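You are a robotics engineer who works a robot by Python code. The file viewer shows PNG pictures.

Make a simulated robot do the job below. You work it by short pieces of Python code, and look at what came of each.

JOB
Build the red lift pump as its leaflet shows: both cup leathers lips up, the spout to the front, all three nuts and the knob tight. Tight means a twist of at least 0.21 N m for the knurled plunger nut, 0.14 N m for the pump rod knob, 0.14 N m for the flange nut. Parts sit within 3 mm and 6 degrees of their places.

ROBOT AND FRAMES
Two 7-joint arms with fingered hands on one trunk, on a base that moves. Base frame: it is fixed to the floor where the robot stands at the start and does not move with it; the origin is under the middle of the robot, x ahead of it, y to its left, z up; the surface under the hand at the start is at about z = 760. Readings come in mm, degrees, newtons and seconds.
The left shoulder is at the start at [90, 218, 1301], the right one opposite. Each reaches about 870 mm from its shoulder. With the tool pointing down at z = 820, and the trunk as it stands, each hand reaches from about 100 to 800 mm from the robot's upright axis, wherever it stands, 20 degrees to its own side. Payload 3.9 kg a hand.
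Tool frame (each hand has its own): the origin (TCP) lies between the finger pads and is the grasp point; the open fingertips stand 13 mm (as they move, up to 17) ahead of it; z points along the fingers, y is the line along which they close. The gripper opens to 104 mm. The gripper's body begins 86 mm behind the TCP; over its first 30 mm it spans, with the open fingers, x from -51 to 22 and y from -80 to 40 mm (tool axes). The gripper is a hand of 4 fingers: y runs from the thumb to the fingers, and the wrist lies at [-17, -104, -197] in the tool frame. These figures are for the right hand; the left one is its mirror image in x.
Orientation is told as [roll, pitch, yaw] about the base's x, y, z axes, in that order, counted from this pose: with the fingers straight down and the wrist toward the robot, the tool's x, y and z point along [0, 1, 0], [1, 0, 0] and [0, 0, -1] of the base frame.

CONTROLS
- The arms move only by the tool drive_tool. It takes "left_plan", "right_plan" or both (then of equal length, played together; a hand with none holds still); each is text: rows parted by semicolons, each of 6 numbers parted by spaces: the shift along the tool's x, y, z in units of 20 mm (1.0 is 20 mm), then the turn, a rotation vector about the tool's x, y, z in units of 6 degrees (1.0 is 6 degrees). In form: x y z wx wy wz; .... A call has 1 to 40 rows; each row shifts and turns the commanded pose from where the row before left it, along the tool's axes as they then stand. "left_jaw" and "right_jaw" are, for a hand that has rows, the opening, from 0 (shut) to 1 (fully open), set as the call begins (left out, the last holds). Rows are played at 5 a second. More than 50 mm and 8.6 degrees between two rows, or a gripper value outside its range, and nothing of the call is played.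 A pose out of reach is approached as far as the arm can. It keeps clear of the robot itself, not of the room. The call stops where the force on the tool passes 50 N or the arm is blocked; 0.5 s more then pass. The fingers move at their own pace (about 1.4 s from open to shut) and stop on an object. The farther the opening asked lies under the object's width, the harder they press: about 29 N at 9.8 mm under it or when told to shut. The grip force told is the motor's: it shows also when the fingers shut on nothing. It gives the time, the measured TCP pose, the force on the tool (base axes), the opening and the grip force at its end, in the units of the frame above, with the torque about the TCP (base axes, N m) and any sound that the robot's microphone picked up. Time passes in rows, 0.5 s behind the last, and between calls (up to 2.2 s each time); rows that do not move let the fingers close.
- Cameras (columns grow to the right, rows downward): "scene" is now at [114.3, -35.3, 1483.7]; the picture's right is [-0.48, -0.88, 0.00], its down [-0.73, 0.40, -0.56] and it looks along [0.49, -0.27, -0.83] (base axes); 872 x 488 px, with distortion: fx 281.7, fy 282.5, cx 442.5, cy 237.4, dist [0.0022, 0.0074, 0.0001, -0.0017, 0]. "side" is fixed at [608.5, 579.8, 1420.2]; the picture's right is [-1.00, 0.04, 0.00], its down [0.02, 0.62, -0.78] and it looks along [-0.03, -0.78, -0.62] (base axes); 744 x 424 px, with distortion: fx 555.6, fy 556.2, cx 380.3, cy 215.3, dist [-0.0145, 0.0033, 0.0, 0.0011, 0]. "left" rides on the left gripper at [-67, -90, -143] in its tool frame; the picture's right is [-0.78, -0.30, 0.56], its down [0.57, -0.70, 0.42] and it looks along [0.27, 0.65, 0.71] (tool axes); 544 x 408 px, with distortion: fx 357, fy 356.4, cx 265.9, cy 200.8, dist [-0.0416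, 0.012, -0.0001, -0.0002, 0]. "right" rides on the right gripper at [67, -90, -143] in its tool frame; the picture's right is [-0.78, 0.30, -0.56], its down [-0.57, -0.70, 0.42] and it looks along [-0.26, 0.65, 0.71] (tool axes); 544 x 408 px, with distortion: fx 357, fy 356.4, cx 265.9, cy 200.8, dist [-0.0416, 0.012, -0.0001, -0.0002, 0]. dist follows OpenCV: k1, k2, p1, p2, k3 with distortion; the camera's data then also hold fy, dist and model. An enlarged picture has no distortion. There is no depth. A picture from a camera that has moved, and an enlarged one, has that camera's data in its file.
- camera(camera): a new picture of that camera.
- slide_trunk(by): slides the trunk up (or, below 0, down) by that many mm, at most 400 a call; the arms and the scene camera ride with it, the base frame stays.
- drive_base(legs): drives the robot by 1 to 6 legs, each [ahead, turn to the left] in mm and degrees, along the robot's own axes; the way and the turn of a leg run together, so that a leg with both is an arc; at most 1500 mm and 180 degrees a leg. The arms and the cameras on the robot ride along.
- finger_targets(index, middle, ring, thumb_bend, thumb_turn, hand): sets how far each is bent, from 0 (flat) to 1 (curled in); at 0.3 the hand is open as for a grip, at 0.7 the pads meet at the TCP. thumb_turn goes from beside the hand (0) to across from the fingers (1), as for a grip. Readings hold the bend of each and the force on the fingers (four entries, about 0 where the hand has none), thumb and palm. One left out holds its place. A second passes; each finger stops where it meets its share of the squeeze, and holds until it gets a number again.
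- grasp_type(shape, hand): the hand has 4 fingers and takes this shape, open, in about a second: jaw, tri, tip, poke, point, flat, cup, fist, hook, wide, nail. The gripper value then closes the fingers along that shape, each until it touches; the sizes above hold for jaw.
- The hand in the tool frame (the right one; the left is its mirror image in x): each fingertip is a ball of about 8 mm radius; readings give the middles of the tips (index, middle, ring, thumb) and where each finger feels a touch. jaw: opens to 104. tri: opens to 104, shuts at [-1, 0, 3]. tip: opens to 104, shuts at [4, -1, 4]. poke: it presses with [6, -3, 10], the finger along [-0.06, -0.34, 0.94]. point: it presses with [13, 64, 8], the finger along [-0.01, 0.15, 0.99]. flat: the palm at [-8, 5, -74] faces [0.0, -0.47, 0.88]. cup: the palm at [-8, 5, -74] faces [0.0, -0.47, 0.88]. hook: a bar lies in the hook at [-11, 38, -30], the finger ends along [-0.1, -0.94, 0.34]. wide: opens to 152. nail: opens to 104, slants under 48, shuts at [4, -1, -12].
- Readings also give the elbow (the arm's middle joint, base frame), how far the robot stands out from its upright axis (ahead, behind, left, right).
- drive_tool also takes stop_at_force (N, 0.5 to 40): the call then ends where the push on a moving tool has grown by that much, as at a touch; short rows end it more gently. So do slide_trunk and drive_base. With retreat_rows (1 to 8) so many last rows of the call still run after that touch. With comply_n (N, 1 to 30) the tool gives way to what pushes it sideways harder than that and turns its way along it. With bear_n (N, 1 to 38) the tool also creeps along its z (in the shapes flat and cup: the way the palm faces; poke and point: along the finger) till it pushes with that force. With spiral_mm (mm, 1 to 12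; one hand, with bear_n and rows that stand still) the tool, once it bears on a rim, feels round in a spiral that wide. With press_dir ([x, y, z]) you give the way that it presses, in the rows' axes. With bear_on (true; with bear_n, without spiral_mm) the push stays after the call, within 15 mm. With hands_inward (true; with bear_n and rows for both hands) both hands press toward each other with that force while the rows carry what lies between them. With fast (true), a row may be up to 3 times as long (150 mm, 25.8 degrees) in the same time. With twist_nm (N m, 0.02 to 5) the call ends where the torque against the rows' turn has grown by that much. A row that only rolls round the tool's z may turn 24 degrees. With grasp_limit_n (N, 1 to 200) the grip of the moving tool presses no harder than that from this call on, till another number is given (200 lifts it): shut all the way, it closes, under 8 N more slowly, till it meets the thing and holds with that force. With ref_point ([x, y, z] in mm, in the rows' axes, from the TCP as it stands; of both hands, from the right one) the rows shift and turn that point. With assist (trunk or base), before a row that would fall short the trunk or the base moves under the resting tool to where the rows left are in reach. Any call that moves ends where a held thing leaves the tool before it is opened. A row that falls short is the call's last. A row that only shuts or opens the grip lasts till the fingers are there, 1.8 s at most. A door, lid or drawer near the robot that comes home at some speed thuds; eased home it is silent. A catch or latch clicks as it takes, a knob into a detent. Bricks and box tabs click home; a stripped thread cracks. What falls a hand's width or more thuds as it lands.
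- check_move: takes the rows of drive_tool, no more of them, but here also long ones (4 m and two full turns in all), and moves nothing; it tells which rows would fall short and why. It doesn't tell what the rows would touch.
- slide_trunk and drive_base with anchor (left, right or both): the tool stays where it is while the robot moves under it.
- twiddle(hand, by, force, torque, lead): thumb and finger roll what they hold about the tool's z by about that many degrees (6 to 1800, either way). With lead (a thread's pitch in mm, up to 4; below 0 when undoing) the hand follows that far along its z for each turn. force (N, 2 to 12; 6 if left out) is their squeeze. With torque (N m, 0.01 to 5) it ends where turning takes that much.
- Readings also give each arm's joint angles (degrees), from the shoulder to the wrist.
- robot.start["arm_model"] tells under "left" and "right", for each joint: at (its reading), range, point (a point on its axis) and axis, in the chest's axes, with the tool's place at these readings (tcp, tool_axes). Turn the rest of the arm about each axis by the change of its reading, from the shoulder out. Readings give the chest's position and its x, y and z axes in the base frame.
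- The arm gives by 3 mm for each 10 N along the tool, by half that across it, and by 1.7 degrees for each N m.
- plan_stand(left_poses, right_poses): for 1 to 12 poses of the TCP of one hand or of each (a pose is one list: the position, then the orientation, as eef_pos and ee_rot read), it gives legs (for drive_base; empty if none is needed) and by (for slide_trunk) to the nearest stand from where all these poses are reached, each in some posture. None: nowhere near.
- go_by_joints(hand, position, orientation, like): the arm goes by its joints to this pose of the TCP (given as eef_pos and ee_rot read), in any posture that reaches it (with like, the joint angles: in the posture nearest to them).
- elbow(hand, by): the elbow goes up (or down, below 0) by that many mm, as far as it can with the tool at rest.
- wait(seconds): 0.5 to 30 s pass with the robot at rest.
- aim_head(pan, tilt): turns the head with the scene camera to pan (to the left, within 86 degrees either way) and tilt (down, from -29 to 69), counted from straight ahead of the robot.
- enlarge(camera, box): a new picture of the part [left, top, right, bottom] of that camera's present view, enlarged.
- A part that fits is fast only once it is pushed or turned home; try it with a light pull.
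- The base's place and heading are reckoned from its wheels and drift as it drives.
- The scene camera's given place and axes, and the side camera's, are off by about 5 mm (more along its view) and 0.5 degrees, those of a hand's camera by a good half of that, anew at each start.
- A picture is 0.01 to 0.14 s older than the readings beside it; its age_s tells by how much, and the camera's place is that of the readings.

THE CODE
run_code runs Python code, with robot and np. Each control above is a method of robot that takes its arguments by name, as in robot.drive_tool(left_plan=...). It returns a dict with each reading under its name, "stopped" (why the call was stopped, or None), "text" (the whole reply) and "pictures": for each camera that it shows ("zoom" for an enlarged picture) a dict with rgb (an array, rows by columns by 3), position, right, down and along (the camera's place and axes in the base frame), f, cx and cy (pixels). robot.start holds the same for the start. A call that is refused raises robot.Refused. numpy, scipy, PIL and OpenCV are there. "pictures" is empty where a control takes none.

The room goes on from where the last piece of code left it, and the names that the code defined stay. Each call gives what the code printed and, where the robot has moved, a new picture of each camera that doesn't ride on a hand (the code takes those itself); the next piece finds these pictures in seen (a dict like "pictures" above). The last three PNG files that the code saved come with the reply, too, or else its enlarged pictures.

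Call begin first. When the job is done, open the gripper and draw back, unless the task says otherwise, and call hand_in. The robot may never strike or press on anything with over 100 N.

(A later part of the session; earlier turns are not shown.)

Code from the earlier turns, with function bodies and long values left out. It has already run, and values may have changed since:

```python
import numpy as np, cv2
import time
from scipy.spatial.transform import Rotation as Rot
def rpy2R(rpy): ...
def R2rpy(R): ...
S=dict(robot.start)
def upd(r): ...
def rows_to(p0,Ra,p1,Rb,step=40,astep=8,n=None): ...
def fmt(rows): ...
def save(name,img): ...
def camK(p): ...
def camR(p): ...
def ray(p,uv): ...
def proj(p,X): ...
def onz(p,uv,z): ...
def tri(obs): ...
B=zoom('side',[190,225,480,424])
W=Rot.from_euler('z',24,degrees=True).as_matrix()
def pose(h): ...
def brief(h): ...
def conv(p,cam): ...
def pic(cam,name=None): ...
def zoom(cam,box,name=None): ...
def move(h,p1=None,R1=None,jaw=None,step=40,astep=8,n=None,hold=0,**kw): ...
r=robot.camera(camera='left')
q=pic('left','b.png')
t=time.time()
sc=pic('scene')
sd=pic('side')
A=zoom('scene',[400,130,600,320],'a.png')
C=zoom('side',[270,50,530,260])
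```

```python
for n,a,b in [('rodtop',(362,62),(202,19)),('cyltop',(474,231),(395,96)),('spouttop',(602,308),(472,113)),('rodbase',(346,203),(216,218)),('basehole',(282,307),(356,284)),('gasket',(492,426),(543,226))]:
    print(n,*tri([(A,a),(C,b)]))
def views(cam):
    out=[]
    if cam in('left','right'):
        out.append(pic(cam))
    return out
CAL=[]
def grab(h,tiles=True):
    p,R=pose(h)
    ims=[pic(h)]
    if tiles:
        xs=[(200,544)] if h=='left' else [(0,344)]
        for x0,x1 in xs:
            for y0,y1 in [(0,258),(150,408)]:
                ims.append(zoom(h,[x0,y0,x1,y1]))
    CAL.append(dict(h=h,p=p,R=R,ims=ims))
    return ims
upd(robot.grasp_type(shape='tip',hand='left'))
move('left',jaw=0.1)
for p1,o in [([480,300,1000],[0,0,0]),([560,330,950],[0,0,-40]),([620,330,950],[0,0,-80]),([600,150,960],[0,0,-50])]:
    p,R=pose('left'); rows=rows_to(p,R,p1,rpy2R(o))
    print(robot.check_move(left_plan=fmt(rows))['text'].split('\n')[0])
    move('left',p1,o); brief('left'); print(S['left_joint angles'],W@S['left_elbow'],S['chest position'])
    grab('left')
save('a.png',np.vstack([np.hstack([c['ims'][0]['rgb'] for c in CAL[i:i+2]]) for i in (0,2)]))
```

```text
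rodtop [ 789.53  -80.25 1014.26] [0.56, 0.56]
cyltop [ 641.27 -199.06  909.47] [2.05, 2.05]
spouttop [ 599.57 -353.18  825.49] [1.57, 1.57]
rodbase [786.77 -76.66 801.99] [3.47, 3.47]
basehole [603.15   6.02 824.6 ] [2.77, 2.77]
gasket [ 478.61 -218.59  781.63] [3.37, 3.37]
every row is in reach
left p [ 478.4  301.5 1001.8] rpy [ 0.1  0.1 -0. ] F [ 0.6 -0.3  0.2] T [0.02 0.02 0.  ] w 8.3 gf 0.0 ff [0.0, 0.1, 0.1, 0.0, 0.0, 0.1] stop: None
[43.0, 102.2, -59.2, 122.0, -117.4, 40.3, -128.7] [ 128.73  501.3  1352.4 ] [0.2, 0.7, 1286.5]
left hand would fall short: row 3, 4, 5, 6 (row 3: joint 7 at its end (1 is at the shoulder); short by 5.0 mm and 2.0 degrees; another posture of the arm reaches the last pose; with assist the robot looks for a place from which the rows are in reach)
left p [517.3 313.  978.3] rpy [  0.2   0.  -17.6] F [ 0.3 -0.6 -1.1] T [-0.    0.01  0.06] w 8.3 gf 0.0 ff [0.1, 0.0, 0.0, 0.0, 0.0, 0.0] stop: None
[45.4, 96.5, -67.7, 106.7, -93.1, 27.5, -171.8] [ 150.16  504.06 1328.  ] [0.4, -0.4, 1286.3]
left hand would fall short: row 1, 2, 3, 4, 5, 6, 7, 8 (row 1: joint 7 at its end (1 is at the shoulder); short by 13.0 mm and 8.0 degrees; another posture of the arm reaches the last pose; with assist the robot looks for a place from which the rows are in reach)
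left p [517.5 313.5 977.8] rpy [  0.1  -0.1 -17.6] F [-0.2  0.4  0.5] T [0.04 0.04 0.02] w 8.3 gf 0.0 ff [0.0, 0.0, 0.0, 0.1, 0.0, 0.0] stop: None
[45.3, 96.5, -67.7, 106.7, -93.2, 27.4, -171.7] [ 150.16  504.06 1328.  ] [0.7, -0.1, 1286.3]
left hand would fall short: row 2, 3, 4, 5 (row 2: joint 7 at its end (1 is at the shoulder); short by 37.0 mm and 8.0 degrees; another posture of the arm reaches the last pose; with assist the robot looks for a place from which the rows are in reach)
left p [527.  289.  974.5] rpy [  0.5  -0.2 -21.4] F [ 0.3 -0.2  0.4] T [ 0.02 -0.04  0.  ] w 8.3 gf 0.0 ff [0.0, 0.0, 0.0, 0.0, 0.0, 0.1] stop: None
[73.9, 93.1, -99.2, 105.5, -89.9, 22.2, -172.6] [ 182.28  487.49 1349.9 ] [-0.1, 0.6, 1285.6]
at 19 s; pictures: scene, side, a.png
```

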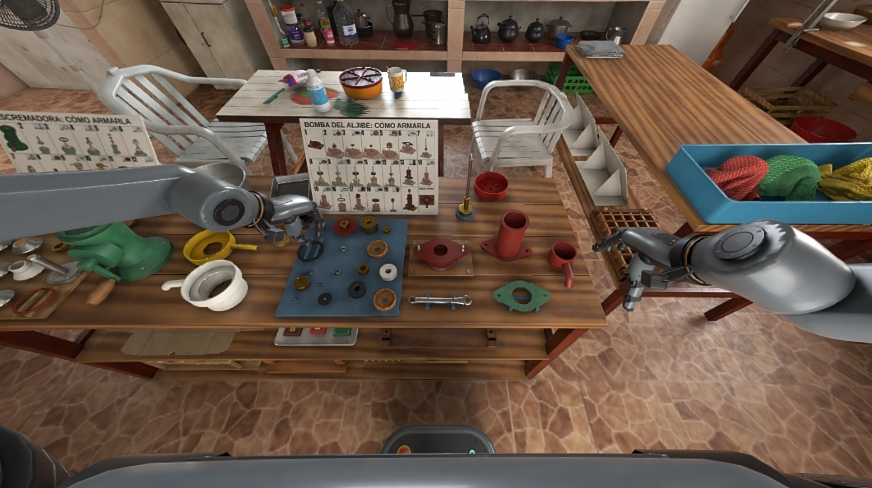

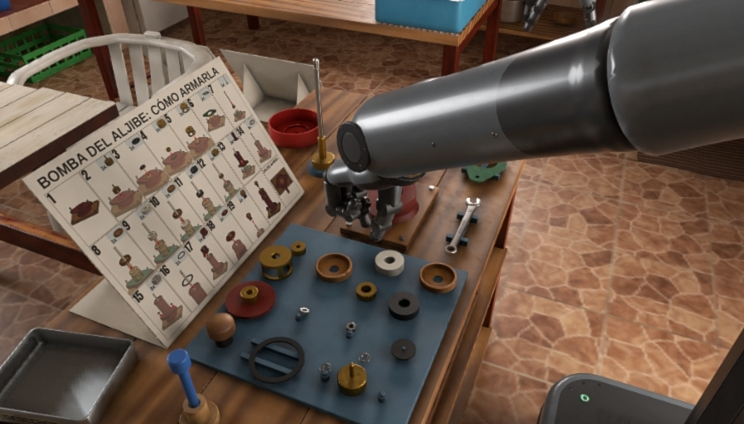

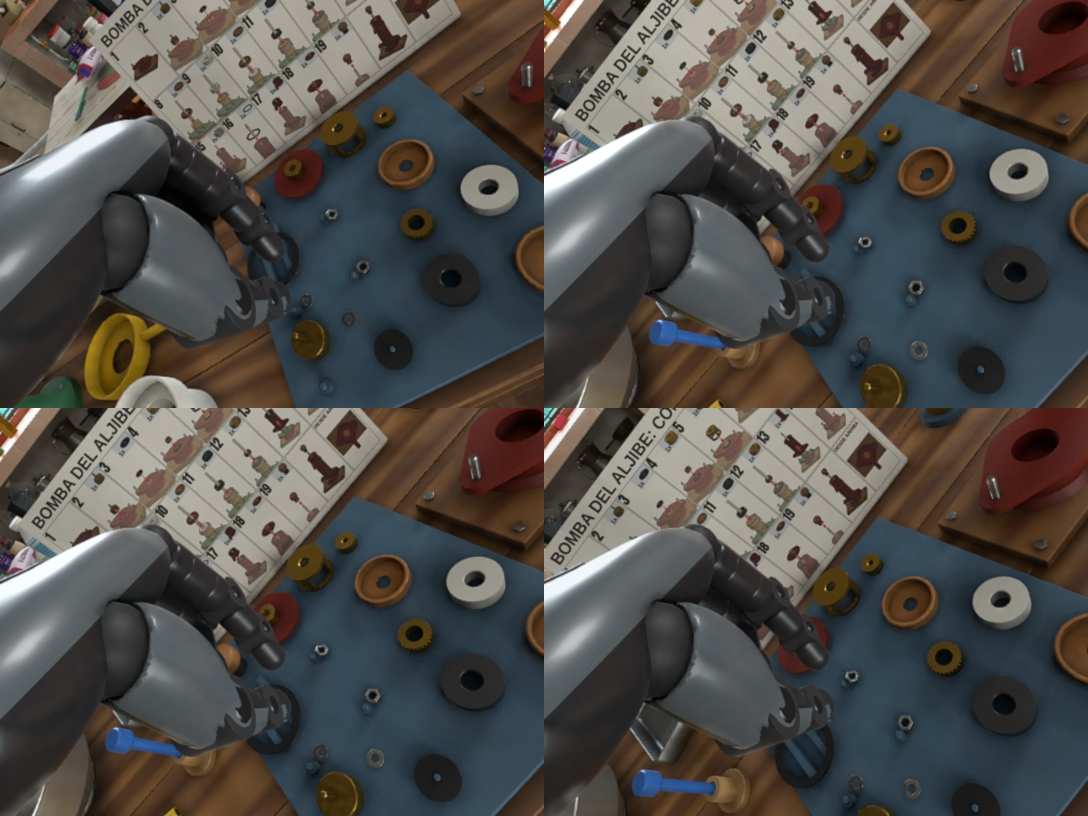

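```python
AM=robot.start['arm_model']
def chest():
    return W@np.array(S['chest position']), W@np.array(S['chest axes']).T
def fk_c(h,q,full=False):
    m=AM[h];R=np.eye(3);t=np.zeros(3);pts=[];axs=[]
    for i in range(7):
        a=np.array(m['axis'][i]);a=a/np.linalg.norm(a);p=np.array(m['point'][i])
        pts.append(R@p+t);axs.append(R@a)
        Ri=Rot.from_rotvec(a*np.radians(q[i]-m['at'][i])).as_matrix()
        t=R@(p-Ri@p)+t;R=R@Ri
    P=R@np.array(m['tcp'])+t;Rt=R@np.array(m['tool_axes']).T
    return (P,Rt,np.array(pts),np.array(axs)) if full else (P,Rt)
def fk(h,q,dz=0):
    c,C=chest();P,Rt,pts,axs=fk_c(h,q,True)
    c=c+[0,0,dz]
    return c+C@P,C@Rt,c+pts@C.T,axs@C.T
for h in('left','right'):
    P,Rt,pts,_=fk(h,S[h+'_joint angles']);p,R=pose(h);print(P-p,np.degrees(Rot.from_matrix(Rt@R.T).as_rotvec()),pts[3]-W@S[h+'_elbow'])
def ik(h,p,R,q0,dz=0,it=60,center=0.0):
    q=np.array(q0,float);rg=np.array(AM[h]['range']);mid=rg.mean(1);half=(rg[:,1]-rg[:,0])/2
    for k in range(it):
        P,Rt,pts,axs=fk(h,q,dz)
        e=np.r_[(p-P)/200,Rot.from_matrix(R@Rt.T).as_rotvec()]
        J=np.vstack([np.cross(axs,P-pts).T/200,axs.T])
        Jp=J.T@np.linalg.inv(J@J.T+1e-3*np.eye(6))
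        dq=Jp@e
        if center and k<it-10:
            g=-center*((q-mid)/half)**3; dq+=(np.eye(7)-Jp@J)@g
        m=np.abs(dq).max()
        if m>0.4: dq*=0.4/m
        q=np.clip(q+np.degrees(dq),rg[:,0],rg[:,1])
        if not center and np.linalg.norm(e)<1e-4: break
    return q,np.linalg.norm(e)*200,np.min(np.minimum(q-rg[:,0],rg[:,1]-q)),pts
def iksols(h,p,o,dz=0,n=14,seed=0):
    R=rpy2R(o) if np.ndim(o)==1 else o
    rng=np.random.default_rng(seed);rg=np.array(AM[h]['range']);out=[]
    for i in range(n):
        q0=rg[:,0]+(rg[:,1]-rg[:,0])*(0.2+0.6*rng.random(7))
        q,e,m,pts=ik(h,np.array(p,float),R,q0,dz,center=0.3)
        if e<1 and not any(np.abs(q-o_[0]).max()<25 for o_ in out): out.append((q,m,pts))
    return sorted(out,key=lambda x:-x[1])
for p,o in [([603,6,850],[0,0,0]),([603,6,850],[0,0,-45]),([603,6,850],[0,0,-90]),([720,230,800],[0,0,-45]),([720,230,800],[0,0,-90]),([500,350,800],[0,0,-45]),([603,6,1050],[0,0,-45])]:
    print(p,o)
    for q,m,pts in iksols('left',p,o,dz=-80)[:3]: print('   ',q.round(0),round(m),'elbow',pts[3].round(0),'wrist',pts[5].round(0))
```

```text
[-0.71 -0.24  1.17] [ 0.04  0.13 -0.03] [ 0.18  2.5  -0.03]
[-1.07  0.42  0.29] [-0.1   0.05 -0.08] [-1.39 -1.41 -0.49]
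[603, 6, 850] [0, 0, 0]
    [  88.   36. -100.   82. -124.   52.  -96.] 40 elbow [ 373.  285. 1229.] wrist [ 499.   23. 1047.]
    [ 35.  18. -50.  92.   7. -79.  60.] 36 elbow [264. 274. 989.] wrist [ 499.   23. 1047.]
[603, 6, 850] [0, 0, -45]
    [ 46.  37. -59.  95.  47. -53.  19.] 49 elbow [ 298.  345. 1058.] wrist [ 541.   92. 1047.]
    [ 25. -12. -10.  88.  10. -79. -24.] 11 elbow [208. 147. 959.] wrist [ 541.   92. 1047.]
    [  40.   28.  -36.   78. -128.   59.  169.] 3 elbow [ 286.  320. 1027.] wrist [ 541.   92. 1047.]
[603, 6, 850] [0, 0, -90]
    [ 68.  35. -83.  55. -54.  53. 103.] 53 elbow [ 354.  307. 1138.] wrist [ 620.  110. 1047.]
    [ 51.  28. -47.  76.  82. -69. -49.] 46 elbow [ 323.  300. 1065.] wrist [ 620.  110. 1047.]
    [ 106.   16. -143.   58. -153.  -44.  -99.] 4 elbow [ 373.  176. 1279.] wrist [ 620.  110. 1047.]
[720, 230, 800] [0, 0, -45]
    [ 47.  28. -27.  51.  66. -57. -39.] 49 elbow [ 311.  315. 1055.] wrist [658. 316. 997.]
    [ 50.   7.  21.  43.  24. -69. -56.] 30 elbow [ 323.  229. 1046.] wrist [658. 316. 997.]
    [ 61.  38. -82.  29. -43.  43. 110.] 27 elbow [ 334.  333. 1110.] wrist [658. 316. 997.]
[720, 230, 800] [0, 0, -90]
[500, 350, 800] [0, 0, -45]
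    [ 38.  87. -79.  91. -35.  24. 101.] 53 elbow [ 163.  501. 1194.] wrist [438. 436. 997.]
    [  9.  75. -34.  85. -69.  39. 119.] 53 elbow [ 124.  496. 1119.] wrist [438. 436. 997.]
    [ -3.  43.  -1. 105.  65. -68. -38.] 39 elbow [ 86. 420. 992.] wrist [438. 436. 997.]
[603, 6, 1050] [0, 0, -45]
    [ 71.  51. -60. 107.  70. -63.  26.] 37 elbow [ 335.  373. 1193.] wrist [ 541.   92. 1247.]
at 19 s; pictures: none, as the robot has not moved
```

```python
for p,o in [([603,6,850],[0,0,0]),([603,6,850],[0,0,45]),([603,6,850],[0,0,90]),([480,-220,800],[0,0,0]),([480,-220,800],[0,0,60]),([480,-300,1100],[0,0,20])]:
    print(p,o)
    for q,m,pts in iksols('right',p,o,dz=-80)[:2]: print('   ',q.round(0),round(m),'elbow',pts[3].round(0))
def gj(h,p,o,like):
    R=rpy2R(o) if np.ndim(o)==1 else o
    return upd(robot.go_by_joints(hand=h,position=[float(x) for x in W.T@np.array(p,float)],orientation=[float(x) for x in R2rpy(W.T@R)],like=[float(x) for x in like]))
move('left',[480,300,1100],[0,0,-15]);brief('left')
for q,m,pts in iksols('left',[500,300,1100],[0,0,-20])[:4]: print('L   ',q.round(0),round(m),'elbow',pts[3].round(0))
q,e,m,pts=ik('left',np.array([500,300,1100.]),rpy2R([0,0,-20]),[30,50,-40,95,55,-55,0],center=0.1);print(q,e,m,pts[3])
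r=gj('left',[500,300,1100],[0,0,-20],q);brief('left');print(S['left_joint angles'],W@S['left_elbow'],S['clock'])
```

```text
[603, 6, 850] [0, 0, 0]
    [  88.   34. -100.   81. -123.   53.  -96.] 41 elbow [ 375. -274. 1229.]
    [ 36.  18. -51.  91.   8. -79.  61.] 36 elbow [ 269. -267.  992.]
[603, 6, 850] [0, 0, 45]
    [ 47.  35. -60.  95.  46. -53.  20.] 49 elbow [ 302. -337. 1057.]
    [ 25.  -7. -16.  88.  14. -77. -19.] 16 elbow [ 215. -166.  957.]
[603, 6, 850] [0, 0, 90]
    [ 69.  34. -83.  54. -53.  52. 104.] 52 elbow [ 356. -299. 1138.]
    [ 52.  27. -48.  75.  82. -68. -48.] 47 elbow [ 325. -292. 1065.]
[480, -220, 800] [0, 0, 0]
    [ -6.  40. -29. 122.   6. -66.  44.] 22 elbow [  67. -396.  973.]
    [  39.   77.  -65.  116. -147.   50. -110.] 17 elbow [ 200. -483. 1162.]
[480, -220, 800] [0, 0, 60]
    [ 39.  78. -73.  97. -62.  28. 119.] 47 elbow [ 193. -486. 1163.]
    [ 19.  69. -44.  95. -81.  41. 126.] 46 elbow [ 159. -480. 1102.]
[480, -300, 1100] [0, 0, 20]
    [ -6.  89.  21. 134.  85. -68.  25.] 10 elbow [  87. -512. 1207.]
    [ 54. 120. -48. 138. 100. -43.  23.] 6 elbow [  62. -481. 1339.]
left p [ 477.5  299.8 1102.6] rpy [  0.2   0.1 -15.2] F [-0.1 -0.5  0.4] T [-0.05  0.03 -0.03] w 8.3 gf 0.1 ff [0.0, 0.0, 0.0, 0.0, 0.0, 0.0] stop: None
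L    [ -2.  88.   2. 133.  73. -57.  27.] 11 elbow [  95.  513. 1276.]
L    [ 31. 112. -39. 135.  80. -37.  32.] 9 elbow [  98.  495. 1387.]
L    [-14. 144. -16. 123.   7.   9. 117.] 3 elbow [ 132.  403. 1504.]
L    [119. -22. 123. 116. -61. -85. -93.] 1 elbow [ 307.   31. 1364.]
[ -2.39  88.42   1.82 132.78  72.88 -56.77  26.56] 2.5494765182320487e-13 11.216186994670949 [  94.77  513.   1276.57]
left p [ 499.2  300.5 1100.1] rpy [  0.    0.2 -20.1] F [ 1.  -1.   0.3] T [-0.03  0.03  0.03] w 8.3 gf 0.1 ff [0.1, 0.1, 0.0, 0.0, 0.0, 0.1] stop: None
[-2.0, 86.6, 1.3, 132.6, 72.0, -57.8, 25.7] [  94.57  510.17 1270.9 ] 25.2
at 25 s; pictures: scene, side
```

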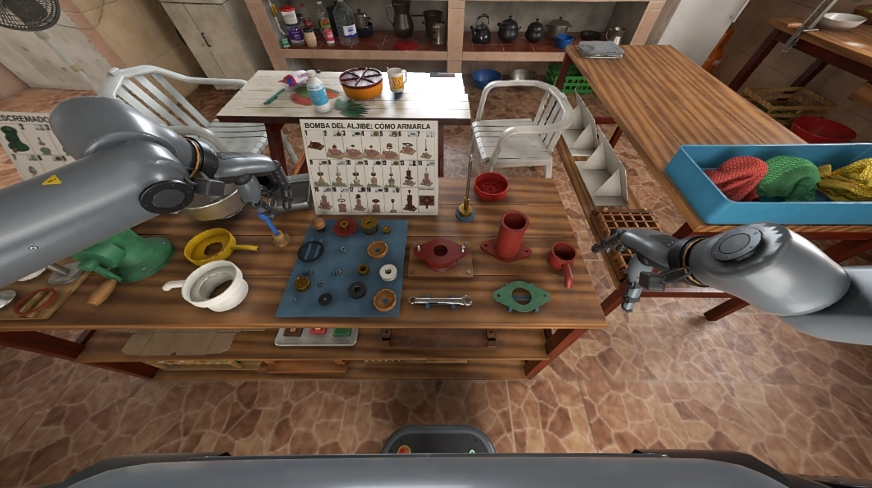

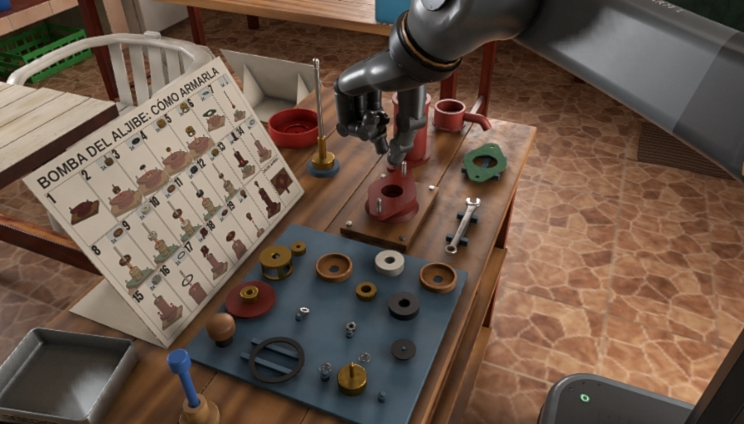

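```python
move('right',[480,-330,1130],[0,0,10]);brief('right')
q,e,m,pts=ik('right',np.array([520,-330,1120.]),rpy2R([0,0,20]),[-2,86,1,132,72,-57,25],center=0.1);print(q,e,m,pts[3])
r=gj('right',[520,-330,1120],[0,0,20],q);brief('right');print(S['right_joint angles'],W@S['right_elbow'],S['clock'])
upd(robot.grasp_type(shape='tip',hand='right'))
upd(robot.slide_trunk(by=-80)); brief('left');brief('right')
def ok(h,p1,o):
    p,R=pose(h); rows=rows_to(p,R,p1,rpy2R(o) if np.ndim(o)==1 else o)
    t=robot.check_move(**{h+'_plan':fmt(rows)})['text'].split('\n')[0]
    if not t.startswith('every'): print(t); return False
    return True
n0=len(CAL)
for p1,o in [([560,330,930],[0,0,-40]),([640,330,930],[0,0,-85]),([600,150,930],[0,0,-60]),([500,120,930],[0,0,-10])]:
    if not ok('left',p1,o): continue
    move('left',p1,o); brief('left'); print(S['left_joint angles'],W@S['left_elbow'],S['chest position'])
    grab('left')
def sheet(ims,name,cols=2,scale=1):
    h=max(i.shape[0] for i in ims);w=max(i.shape[1] for i in ims)
    rows=int(np.ceil(len(ims)/cols));o=np.zeros((h*rows,w*cols,3),np.uint8)
    for k,i in enumerate(ims): o[k//cols*h:k//cols*h+i.shape[0],k%cols*w:k%cols*w+i.shape[1]]=i
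    if scale!=1: o=cv2.resize(o,None,fx=scale,fy=scale,interpolation=cv2.INTER_AREA)
    save(name,o)
sheet([c['ims'][0]['rgb'] for c in CAL[n0:]],'a.png',scale=0.8)
```

```text
right p [ 479.1 -330.8 1130.6] rpy [-0.2  0.   9.9] F [ 1.2 -1.1  0.6] T [0.   0.   0.01] w 103.7 gf 0.1 ff [0.0, 0.0, 0.1, 0.0, 0.0, 0.0] stop: None
[  0.17  88.87   2.56 126.49  78.94 -57.56  19.76] 4.0684870479538683e-13 17.51308657582392 [ 101.11 -511.67 1286.72]
right p [ 519.5 -329.8 1120.1] rpy [ 0.1 -0.1 20.4] F [-0.4 -0.9 -0.1] T [0.03 0.   0.04] w 103.7 gf 0.1 ff [0.1, 0.0, 0.0, 0.0, 0.0, 0.0] stop: None
[0.3, 88.0, 2.5, 126.4, 78.6, -57.9, 19.3] [ 100.68 -513.55 1284.6 ] 29.4
left p [ 500.1  300.  1020.5] rpy [  0.1   0.1 -20.2] F [-0.7 -0.6  0.3] T [-0.03  0.01 -0.03] w 8.3 gf 0.1 ff [0.0, 0.0, 0.1, 0.1, 0.0, 0.0] stop: None
right p [ 520.4 -330.8 1041.6] rpy [ 0.1 -0.1 20.3] F [ 0.6 -0.5  0. ] T [-0.04 -0.03  0.01] w 98.3 gf 0.1 ff [0.0, 0.0, 0.1, 0.0, 0.0, 0.0] stop: None
left p [559.  327.9 929.6] rpy [  0.1  -0.3 -39.9] F [ 0.3 -0.1  0.1] T [ 0.03 -0.02  0.  ] w 8.3 gf 0.0 ff [0.0, 0.0, 0.1, 0.0, 0.0, 0.1] stop: None
[15.6, 74.2, -19.4, 109.8, 83.1, -54.7, -13.5] [ 146.33  493.48 1136.3 ] [-0.9, -0.0, 1209.5]
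left p [641.  330.6 928.3] rpy [ -0.5   0.  -85.1] F [-0.4 -0.3  0.4] T [ 0.01  0.05 -0.02] w 8.3 gf 0.0 ff [0.0, 0.1, 0.0, 0.0, 0.0, 0.1] stop: None
[52.0, 50.2, -30.2, 57.6, 97.7, -89.8, -76.4] [ 298.44  398.43 1132.3 ] [0.6, -0.3, 1208.6]
left p [602.8 150.7 931.2] rpy [  0.3  -0.2 -59.8] F [ 0.3 -0.4  0.7] T [ 0.03 -0.01  0.  ] w 8.3 gf 0.0 ff [0.0, 0.0, 0.1, 0.0, 0.0, 0.1] stop: None
[38.6, 52.2, -36.0, 102.4, 75.7, -64.7, -17.9] [ 256.52  419.83 1088.8 ] [-0.1, 0.1, 1209.4]
left p [498.4 121.7 928.1] rpy [ -0.1   0.1 -10. ] F [0.4 0.8 1.3] T [0.   0.04 0.02] w 8.3 gf 0.0 ff [0.0, 0.0, 0.0, 0.0, 0.0, 0.0] stop: None
[21.8, 50.4, -42.1, 132.2, 23.3, -81.1, 54.7] [ 192.42  422.93 1038.4 ] [0.1, -0.4, 1211.8]
at 38 s; pictures: scene, side, a.png
```

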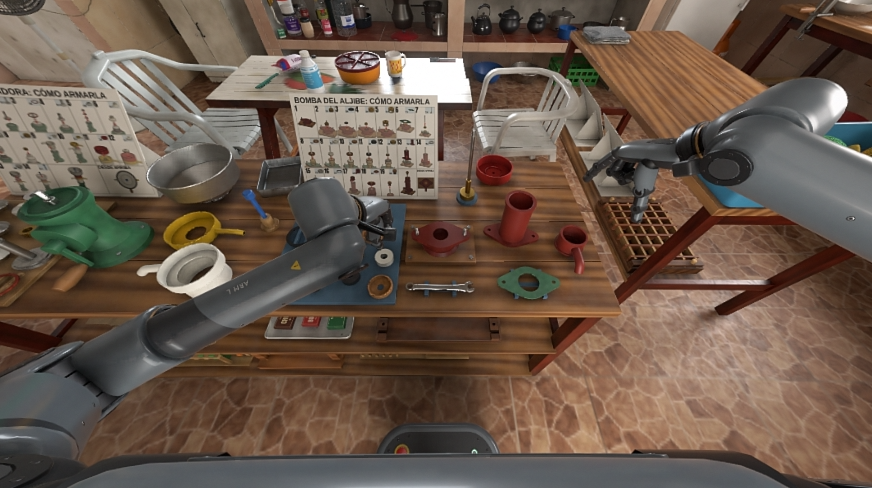

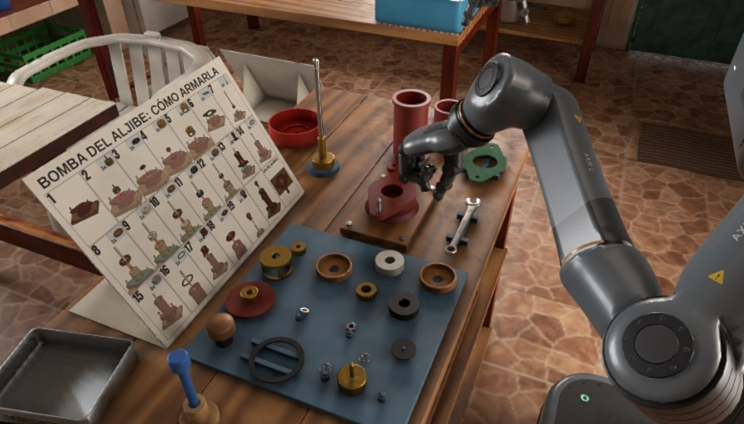

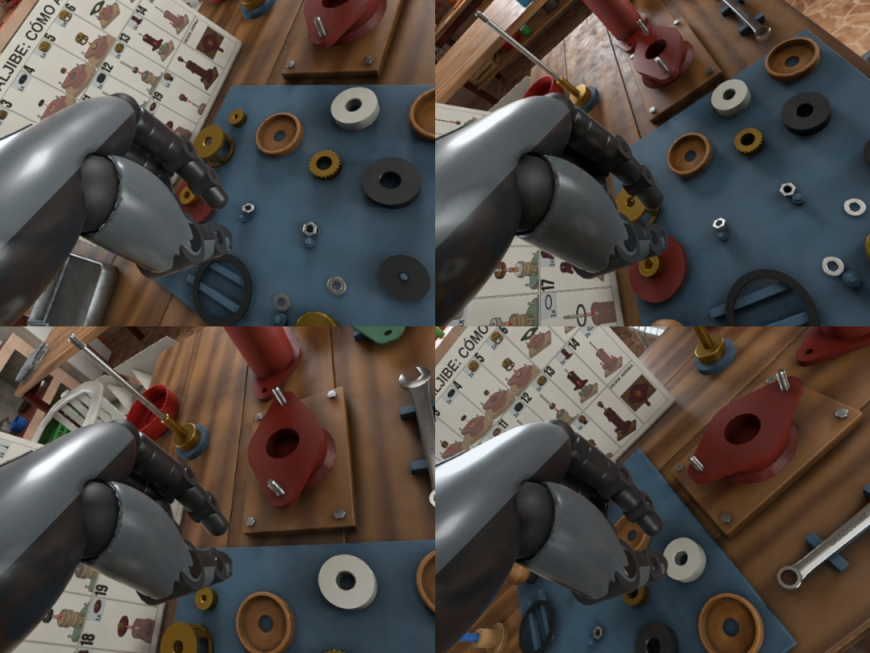

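```python
move('left',[520,420,1040],[0,0,-20]);brief('left')
move('right',jaw=0.1)
n0=len(CAL)
for p1,o in [([470,-280,980],[0,0,0]),([520,-170,990],[0,0,50]),([480,-40,940],[0,0,10]),([620,-60,950],[0,0,85]),([540,70,930],[0,0,55]),([560,-60,1020],[0,-20,40])]:
    if not ok('right',p1,o): continue
    move('right',p1,o); brief('right'); print(S['right_joint angles'],W@S['right_elbow'],S['chest position'])
    grab('right')
sheet([c['ims'][0]['rgb'] for c in CAL[n0:]],'a.png',cols=3,scale=0.7)
move('right',[500,-420,1080],[0,0,20]);brief('right')
FIX={'scene':[zoom('scene',b) for b in ([260,170,420,310],[400,170,600,310],[280,90,490,210])],'side':[zoom('side',b) for b in ([190,225,480,424],[270,50,530,260],[20,50,320,350])]}
```

```text
left p [ 519.9  417.9 1044. ] rpy [  0.    0.  -19.9] F [-0.4 -0.1 -0.2] T [ 0.   -0.01 -0.02] w 8.3 gf 0.0 ff [0.0, 0.0, 0.0, 0.0, 0.0, 0.0] stop: None
right p [ 471.3 -280.8  982.2] rpy [-0.3 -0.2 -0.5] F [-1.  -0.5  0.4] T [-0.03  0.01 -0.01] w 12.4 gf 0.0 ff [0.0, 0.1, 0.0, 0.0, 0.0, 0.0] stop: None
[-4.8, 85.3, -9.1, 141.9, 44.5, -64.3, 60.4] [  88.45 -509.91 1182.9 ] [-0.1, -0.2, 1211.8]
right p [ 520.7 -168.9  988. ] rpy [ 0.4  0.2 50.5] F [0.3 0.3 0. ] T [-0.02  0.    0.  ] w 12.4 gf 0.1 ff [0.0, 0.1, 0.1, 0.0, 0.1, 0.0] stop: None
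[30.2, 71.1, -30.4, 126.6, 76.2, -61.3, 3.7] [ 193.25 -477.81 1139.3 ] [0.5, -0.3, 1211.8]
right p [480.3 -41.9 941. ] rpy [-0.1 -0.2  9.7] F [ 0.4 -0.   0.1] T [0. 0. 0.] w 12.4 gf 0.1 ff [0.0, 0.0, 0.1, 0.1, 0.0, 0.1] stop: None
[35.3, 43.6, -56.1, 131.3, 20.3, -89.4, 67.0] [ 251.53 -383.01 1043.1 ] [-0.1, -0.4, 1211.8]
right p [619.4 -58.7 950.5] rpy [ 0.  -0.2 84.8] F [-0.5 -0.1  0.1] T [ 0.01 -0.01 -0.04] w 12.4 gf 0.1 ff [0.0, 0.0, 0.0, 0.0, 0.1, 0.0] stop: None
[57.7, 41.5, -47.4, 84.7, 92.3, -70.3, -41.3] [ 328.13 -353.94 1125.8 ] [-0.2, -0.1, 1210.3]
right p [538.8  69.9 929.4] rpy [ 0.2 -0.  55. ] F [-0.5 -1.  -0.3] T [-0.01 -0.03  0.02] w 12.4 gf 0.0 ff [0.1, 0.0, 0.1, 0.0, 0.0, 0.0] stop: None
[52.6, 35.4, -60.2, 107.8, 50.3, -62.0, 22.4] [ 322.67 -331.85 1085.2 ] [1.1, -0.2, 1212.5]
right p [ 560.3  -62.4 1023.7] rpy [ -0.3 -19.7  40.4] F [ 0.  -0.1  0. ] T [-0.04  0.01  0.04] w 12.4 gf 0.2 ff [0.0, 0.1, 0.0, 0.0, 0.1, 0.1] stop: None
[33.0, 58.8, -40.3, 128.6, 40.9, -49.4, 31.9] [ 225.41 -446.3  1096.  ] [1.2, 1.0, 1210.8]
right p [ 498.3 -416.2 1075.6] rpy [ 0.2 -0.3 19.9] F [0.2 0.4 0. ] T [ 0.04 -0.02  0.  ] w 12.4 gf 0.1 ff [0.0, 0.0, 0.0, 0.0, 0.0, 0.1] stop: None
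at 56 s; pictures: scene, side, a.png
```

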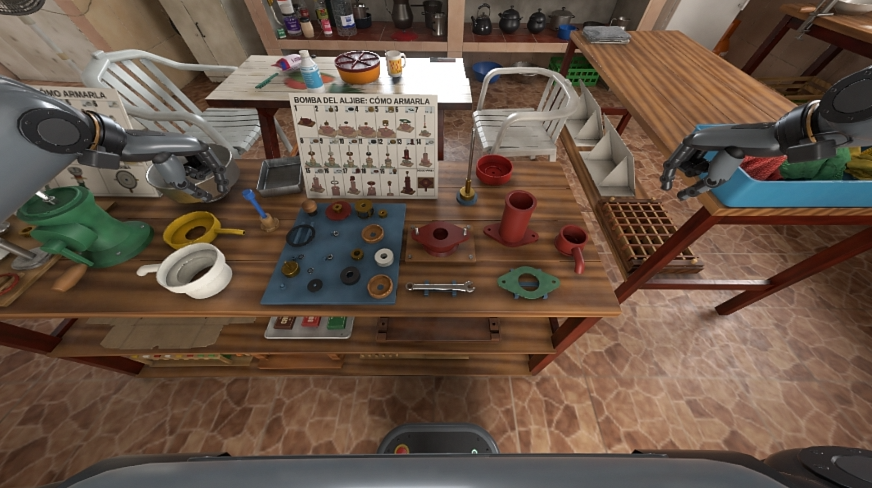

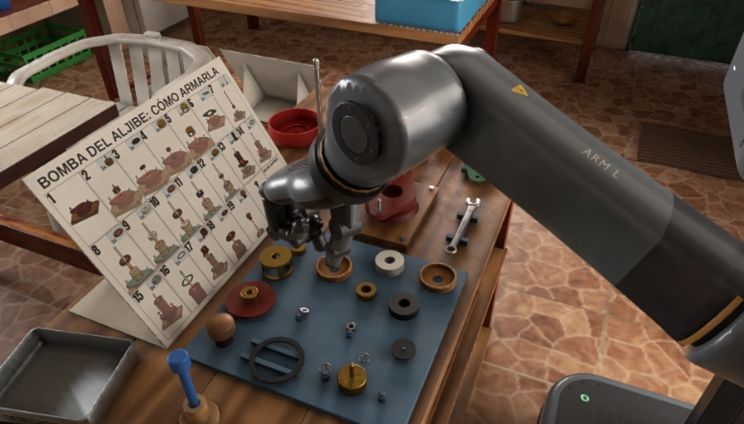

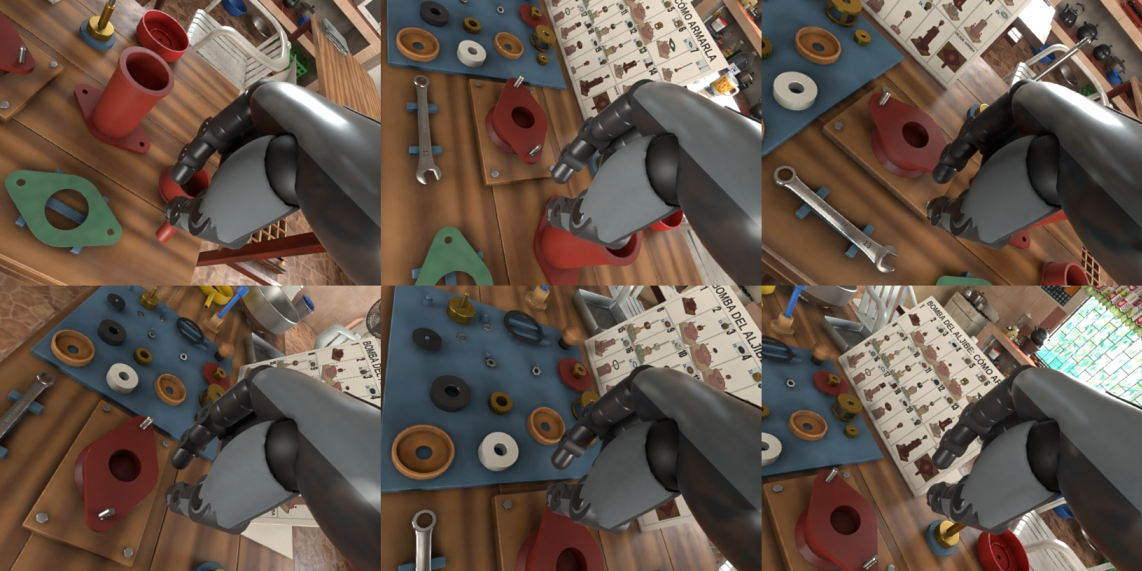

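```python
from scipy.optimize import least_squares
from scipy.ndimage import map_coordinates, gaussian_filter
def rectify(p,O,ex,ey,w,h,res):
    gx,gy=np.meshgrid(np.arange(int(w/res))*res,np.arange(int(h/res))*res)
    X=O+gx.reshape(-1,1)*ex+gy.reshape(-1,1)*ey
    uv=proj(p,X).astype(np.float32)
    c=(X-p['position'])@camR(p).T
    uv[(c[:,2]<20)|(np.hypot(c[:,0],c[:,1])>1.6*c[:,2])]=-100
    return cv2.remap(p['rgb'],uv[:,0].reshape(gx.shape),uv[:,1].reshape(gx.shape),cv2.INTER_CUBIC)
LO=np.array([928,428,1037.]);ex=np.array([0,-1.,0]);ey=np.array([781-928,0,783-1037.]);ey/=np.linalg.norm(ey)
res=0.5
FIX['side']=[conv(B,'side'),C,FIX['side'][2]]
groups=[dict(cam=c['h'],ims=c['ims'][1:]) for c in CAL]+[dict(cam='scene',ims=FIX['scene']),dict(cam='side',ims=FIX['side'])]
gray=lambda im: cv2.cvtColor(im,cv2.COLOR_RGB2GRAY).astype(np.float32)
ref=gray(rectify(FIX['scene'][2],LO,ex,ey,415,295,res))
pts=cv2.goodFeaturesToTrack(ref,260,0.03,22)[:,0].astype(int)
OBS=[];hp=20;sr=30
for gi,g in enumerate(groups):
    done=set()
    for im in g['ims']:
        rr=gray(rectify(im,LO,ex,ey,415,295,res))
        for k,(x,y) in enumerate(pts):
            if k in done or x<hp+sr or y<hp+sr or x>=ref.shape[1]-hp-sr or y>=ref.shape[0]-hp-5: continue
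            T=ref[y-hp:y+hp+1,x-hp:x+hp+1];Wn=rr[y-hp-sr:y+hp+sr+1,x-hp-sr:x+hp+sr+1]
            if Wn.std()<3: continue
            m=cv2.matchTemplate(Wn,T,cv2.TM_CCOEFF_NORMED);_,mx,_,(i,j)=cv2.minMaxLoc(m)
            if mx<0.88 or i in(0,m.shape[1]-1) or j in(0,m.shape[0]-1): continue
            di=0.5*(m[j,i-1]-m[j,i+1])/(m[j,i-1]-2*m[j,i]+m[j,i+1]);dj=0.5*(m[j-1,i]-m[j+1,i])/(m[j-1,i]-2*m[j,i]+m[j+1,i])
            X=LO+ex*(x+i+di-sr)*res+ey*(y+j+dj-sr)*res
            o,v=ray(im,proj(im,X));c=camR(im)@v
            OBS.append((gi,k,c[0]/c[2],c[1]/c[2]));done.add(k)
    print(gi,g['cam'],len(done),end='; ')
OBS=np.array(OBS)
```

```text
0 left 86; 1 left 66; 2 left 65; 3 left 53; 4 left 20; 5 left 0; 6 left 0; 7 left 14; 8 right 0; 9 right 0; 10 right 25; 11 right 0; 12 right 0; 13 right 0; 14 scene 188; 15 side 174;
at 56 s; pictures: none, as the robot has not moved
```

```python
groups=[dict(cam=c['h'],ims=c['ims'][1:]+c['ims'][:1]) for c in CAL]+[dict(cam='scene',ims=FIX['scene']),dict(cam='side',ims=FIX['side'])]
OBS=[];hp=22;sr=26
for gi,g in enumerate(groups):
    done=set()
    for im in g['ims']:
        rr=gray(rectify(im,LO,ex,ey,415,310,res))
        rf=cv2.GaussianBlur(ref,(0,0),1.2) if im['f']<400 else ref
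        for k,(x,y) in enumerate(pts):
            if k in done or x<hp+sr or y<hp+sr or x>=ref.shape[1]-hp-sr or y>=ref.shape[0]-hp-5: continue
            T=rf[y-hp:y+hp+1,x-hp:x+hp+1];Wn=rr[y-hp-sr:y+hp+sr+1,x-hp-sr:x+hp+sr+1]
            if Wn.std()<3: continue
            m=cv2.matchTemplate(Wn,T,cv2.TM_CCOEFF_NORMED);_,mx,_,(i,j)=cv2.minMaxLoc(m)
            if mx<0.82 or i in(0,m.shape[1]-1) or j in(0,m.shape[0]-1): continue
            di=0.5*(m[j,i-1]-m[j,i+1])/(m[j,i-1]-2*m[j,i]+m[j,i+1]);dj=0.5*(m[j-1,i]-m[j+1,i])/(m[j-1,i]-2*m[j,i]+m[j+1,i])
            X=LO+ex*(x+i+di-sr)*res+ey*(y+j+dj-sr)*res
            o,v=ray(im,proj(im,X));c=camR(im)@v
            OBS.append((gi,k,c[0]/c[2],c[1]/c[2]));done.add(k)
    print(gi,g['cam'],len(done),end='; ')
OBS=np.array(OBS)
CAMS=['left','right','scene','side']
def corr(pos,Rc,d):  # d: 3 mm in cam frame, 3 deg
    return pos+Rc.T@d[:3], Rot.from_rotvec(np.radians(d[3:])).as_matrix()@Rc
GP=[(np.array(g['ims'][0]['position']),camR(g['ims'][0])) for g in groups]
NG=len(groups)
def unpack(x):
    M=x[:24].reshape(4,6);N=x[24:24+6*NG].reshape(NG,6);L=x[24+6*NG:24+6*NG+10]
    return M,N,L,x[24+6*NG+10:]
def gposes(M,N): return [corr(*GP[i],M[CAMS.index(groups[i]['cam'])]+N[i]) for i in range(NG)]
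def leafpts(L):
    Rl=Rot.from_rotvec(np.radians(L[3:6])).as_matrix()
    a=(pts[:,0]*res-207);b=(pts[:,1]*res-147)
    den=1+L[8]*1e-5*a+L[9]*1e-5*b
    a2=(a*(1+L[6]*1e-2)+0*b)/den; b2=(b*(1+L[7]*1e-2))/den
    return LO+ex*207+ey*147+L[:3]+(a2[:,None]*ex+b2[:,None]*ey)@Rl.T
def res_leaf(G,L):
    X=leafpts(L);out=[]
    for gi in range(NG):
        o=OBS[OBS[:,0]==gi]
        if len(o)==0: continue
        c=(X[o[:,1].astype(int)]-G[gi][0])@G[gi][1].T
        out.append(((c[:,:2]/c[:,2:]-o[:,2:])*c[:,2:]).ravel()/0.25)
    return np.concatenate(out)
sigM=np.array([[3,3,3,.3,.3,.3]]*2+[[4,4,6,.5,.5,.5]]*2);sigN=np.array([.3,.3,.3,.06,.06,.06])
def fun(x):
    M,N,L,_=unpack(x);G=gposes(M,N)
    return np.r_[res_leaf(G,L),(M/sigM).ravel(),(N/sigN).ravel(),L/30]
x0=np.zeros(24+6*NG+10)
sol=least_squares(fun,x0,loss='soft_l1');M,N,L,_=unpack(sol.x)
print();print(M);print(L);print(N.round(2)[[0,1,2,3,4,7,9,10,12,13]]);r=res_leaf(gposes(M,N),L);print(np.median(abs(r))*.25,np.percentile(abs(r),95)*.25)
```

```text
0 left 113; 1 left 110; 2 left 111; 3 left 103; 4 left 90; 5 left 17; 6 left 18; 7 left 85; 8 right 0; 9 right 1; 10 right 27; 11 right 2; 12 right 2; 13 right 0; 14 scene 191; 15 side 187; 
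[[ 1.97 -2.87 -1.28  0.19 -0.23 -0.19]
 [-2.24 -3.59  0.3   0.31  0.07 -0.3 ]
 [ 0.37 -5.83  9.86  0.37 -0.45  0.26]
 [10.05 -0.05  1.55  0.22  0.32  0.7 ]]
[  6.3   -6.27 -10.04  -0.33   0.31   0.2   -0.33  -0.12  -0.58  -0.27]
[[ 0.04 -0.23  0.83  0.02 -0.04 -0.13]
 [ 0.35  0.11 -0.3  -0.01 -0.07 -0.05]
 [-0.11  0.13  0.83  0.13  0.05  0.04]
 [ 0.25  0.19 -0.48  0.01 -0.04 -0.01]
 [ 0.11 -0.14 -0.02 -0.21 -0.02  0.04]
 [-0.72  0.06 -0.03 -0.01  0.27  0.05]
 [-0.17  0.16  0.07  0.16  0.46 -0.  ]
 [-0.03 -0.22 -0.01 -0.28  0.03 -0.03]
 [ 0.18 -0.29  0.03 -0.08 -0.14  0.14]
 [ 0.   -0.    0.    0.    0.   -0.  ]]
0.06257535513682135 0.28908754016870586
at 56 s; pictures: none, as the robot has not moved
```

```python
MC={c:M[i].copy() for i,c in enumerate(CAMS)}
def fix(p,d=None):
    q=dict(p); d=MC[p['cam']] if d is None else d
    pos,Rc=corr(np.array(p['position']),camR(p),d)
    q['position']=pos;q['right'],q['down'],q['along']=Rc; return q
def rematch(M,N,L,sr=24):
    global OBS,ref,LO,ex,ey,pts
    Rl=Rot.from_rotvec(np.radians(L[3:6])).as_matrix()
    ctr=LO+ex*207+ey*147+L[:3];ex=Rl@ex;ey=Rl@ey;LO=ctr-ex*207-ey*147
    ref=gray(rectify(fix(FIX['scene'][2],M[2]+N[14]),LO,ex,ey,415,295,res))
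    pts=cv2.goodFeaturesToTrack(ref,260,0.03,22)[:,0].astype(int)
    O=[];hp=22
    for gi,g in enumerate(groups):
        done=set()
        for im0 in g['ims']:
            im=fix(im0,M[CAMS.index(g['cam'])]+N[gi])
            rr=gray(rectify(im,LO,ex,ey,415,310,res))
            rf=cv2.GaussianBlur(ref,(0,0),1.2) if im['f']<400 else ref
            for k,(x,y) in enumerate(pts):
                if k in done or x<hp+sr or y<hp+sr or x>=ref.shape[1]-hp-sr or y>=ref.shape[0]-hp-5: continue
                T=rf[y-hp:y+hp+1,x-hp:x+hp+1];Wn=rr[y-hp-sr:y+hp+sr+1,x-hp-sr:x+hp+sr+1]
                if Wn.std()<3: continue
                m=cv2.matchTemplate(Wn,T,cv2.TM_CCOEFF_NORMED);_,mx,_,(i,j)=cv2.minMaxLoc(m)
                if mx<0.8 or i in(0,m.shape[1]-1) or j in(0,m.shape[0]-1): continue
                di=0.5*(m[j,i-1]-m[j,i+1])/(m[j,i-1]-2*m[j,i]+m[j,i+1]);dj=0.5*(m[j-1,i]-m[j+1,i])/(m[j-1,i]-2*m[j,i]+m[j+1,i])
                X=LO+ex*(x+i+di-sr)*res+ey*(y+j+dj-sr)*res
                o,v=ray(im,proj(im,X));c=camR(im)@v
                O.append((gi,k,c[0]/c[2],c[1]/c[2]));done.add(k)
        print(gi,g['cam'],len(done),end='; ')
    OBS=np.array(O)
rematch(M,N,L)
sigN=np.array([.6,.6,.6,.15,.15,.15])
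x0=sol.x.copy();x0[-10:]=0
sol=least_squares(fun,x0,loss='soft_l1');M,N,L,_=unpack(sol.x)
print();print(M);print(L);print(N.round(2));r=res_leaf(gposes(M,N),L);print(np.median(abs(r))*.25,np.percentile(abs(r),95)*.25)
```

```text
0 left 116; 1 left 113; 2 left 113; 3 left 105; 4 left 91; 5 left 19; 6 left 18; 7 left 85; 8 right 0; 9 right 137; 10 right 27; 11 right 4; 12 right 72; 13 right 163; 14 scene 198; 15 side 198; 
[[ 4.27 -2.21  0.22  0.02 -0.03 -0.3 ]
 [-1.31 -2.96  2.23  0.12  0.07 -0.43]
 [ 0.9  -0.39 10.34  0.08 -0.51  0.1 ]
 [10.67  2.33  1.89  0.15  0.36  0.38]]
[ 1.89 -1.77 -1.81  0.05 -0.29 -0.13  0.34  0.41 -0.   -0.12]
[[-0.01 -0.36  0.48  0.03 -0.14 -0.09]
 [ 0.52  0.34 -0.18 -0.03 -0.1  -0.04]
 [ 0.07  0.29  0.99  0.11  0.02  0.04]
 [ 0.78  0.19 -0.48  0.02 -0.04  0.01]
 [-0.23 -0.1   0.52 -0.16 -0.04 -0.03]
 [-0.78 -0.64 -0.04 -0.1   0.1   0.05]
 [ 0.03 -0.02 -0.69  0.15  0.03 -0.06]
 [-0.19  0.07 -0.25 -0.01  0.18  0.06]
 [ 0.    0.   -0.    0.    0.    0.  ]
 [ 0.23 -1.32  0.99 -0.12  0.15  0.03]
 [-0.11  0.24 -0.59  0.02  0.06  0.01]
 [-0.39  0.31 -0.17  0.36 -0.44 -0.09]
 [ 0.71  0.17 -0.58 -0.   -0.04  0.01]
 [-0.33 -0.21  1.68 -0.03  0.04 -0.03]
 [ 0.02 -0.01  0.05  0.01 -0.03  0.01]
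 [ 0.09  0.05  0.02  0.01  0.03  0.03]]
0.043999237027192 0.21472836050099833
at 56 s; pictures: none, as the robot has not moved
```

```python
MC={c:M[i].copy() for i,c in enumerate(CAMS)}
def calims(M,N):
    return [[fix(im,M[CAMS.index(g['cam'])]+N[gi]) for im in g['ims']] for gi,g in enumerate(groups)]
CI=calims(M,N)
def circ3(c,n=72,a0=0,a1=360,Rc=None):
    t=np.radians(np.linspace(a0,a1,n,endpoint=(a1-a0)<360))
    d=np.c_[np.cos(t),np.sin(t),0*t]
    if Rc is not None: d=d@Rc.T
    return np.array(c[:3])+c[3]*d,d
def smooth(im):
    if '_s' not in im: im['_s']=cv2.GaussianBlur(np.sqrt(im['rgb'].astype(np.float32)+4)*16,(0,0),1.0)
    return im['_s']
def edges(im,c,search=1.5,n=72,a0=0,a1=360,thr=2.0,Rc=None):
    X,d=circ3(c,n,a0,a1,Rc);uv=proj(im,X)
    ax=np.array([0,0,1.]) if Rc is None else Rc[:,2]
    tg=proj(im,X+0.01*np.cross(ax,d))-uv;tg/=np.linalg.norm(tg,axis=1)[:,None];nr=np.c_[tg[:,1],-tg[:,0]]
    dep=(X-im['position'])@camR(im)[2];sc_=im['f']/dep.mean()
    k=max(2,int(np.ceil(search*sc_*2)));s=np.arange(-k-2,k+3)*0.5
    P=(uv[:,None,:]+s[None,:,None]*nr[:,None,:]).astype(np.float32)
    H,Wd=im['rgb'].shape[:2]
    okk=(P[...,0].min(1)>1)&(P[...,0].max(1)<Wd-2)&(P[...,1].min(1)>1)&(P[...,1].max(1)<H-2)&(dep>0)
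    pr=cv2.remap(smooth(im),P[...,0],P[...,1],cv2.INTER_CUBIC)
    g=np.linalg.norm(pr[:,2:]-pr[:,:-2],axis=2)
    gi=g[:,1:-1];pk=(gi>=g[:,:-2])&(gi>=g[:,2:]);wgt=np.exp(-0.5*(s[2:-2]/(0.5*k))**2)
    j=np.argmax(gi*pk*wgt,1)+1;ii=np.arange(len(j))
    a,b,cc=g[ii,j-1],g[ii,j],g[ii,j+1];off=np.clip(0.5*(a-cc)/np.minimum(a-2*b+cc,-1e-6),-1,1)
    so=s[1:-1][j]+off*0.5
    okk&=(b>thr)&pk[ii,j-1]
    return dict(d=d[okk],uv=(uv+so[:,None]*nr)[okk],nr=nr[okk],g=b[okk],sc=sc_,im=im)
def eres(e,c,im=None):
    if len(e['d'])==0: return np.zeros(0)
    uv=np.atleast_2d(proj(im or e['im'],np.array(c[:3])+c[3]*e['d']))
    return ((uv-e['uv'])*e['nr']).sum(1)/e['sc']
def fitc(ims,c0,free=(0,1,2,3),searches=(3,2,1.2,0.7),**kw):
    c=np.array(c0,float);free=list(free)
    for s in searches:
        E=[edges(im,c,s,**kw) for im in ims];E=[e for e in E if len(e['d'])>8]
        if not E: return c,0,9
        def f(x):
            cc=c.copy();cc[free]=x;return np.concatenate([eres(e,cc) for e in E])
        so=least_squares(f,c[free],loss='cauchy',f_scale=s/5);c[free]=so.x
    return c,len(so.fun),float(np.median(abs(so.fun)))
def draw(im,cs=(),pts=(),up=1,lines=()):
    o=im['rgb'].copy()
    if up!=1: o=cv2.resize(o,None,fx=up,fy=up,interpolation=cv2.INTER_CUBIC)
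    T=lambda uv:((np.atleast_2d(uv)+0.5)*up-0.5)
    for c in cs:
        X,_=circ3(c,48,Rc=c[4] if len(c)>4 else None)
        if ((X-im['position'])@camR(im)[2]).min()<10: continue
        for u in T(proj(im,X)):
            if abs(u).max()<5000: cv2.circle(o,(int(round(u[0]*16)),int(round(u[1]*16))),12,(0,255,0),-1,cv2.LINE_AA,4)
    for X in pts:
        u=T(proj(im,X))[0]
        if abs(u).max()<5000: cv2.drawMarker(o,(int(round(u[0])),int(round(u[1]))),(0,255,255),cv2.MARKER_CROSS,9,1)
    for a,b in lines:
        u=T(proj(im,np.array([a,b],float)));cv2.line(o,tuple(int(round(v*16)) for v in u[0]),tuple(int(round(v*16)) for v in u[1]),(255,255,0),1,cv2.LINE_AA,4)
    return o
save('a.png',CI[14][0]['rgb']);save('b.png',CI[4][1]['rgb']);save('c.png',CI[4][0]['rgb'])
```

```text
at 56 s; pictures: a.png, b.png, c.png
```

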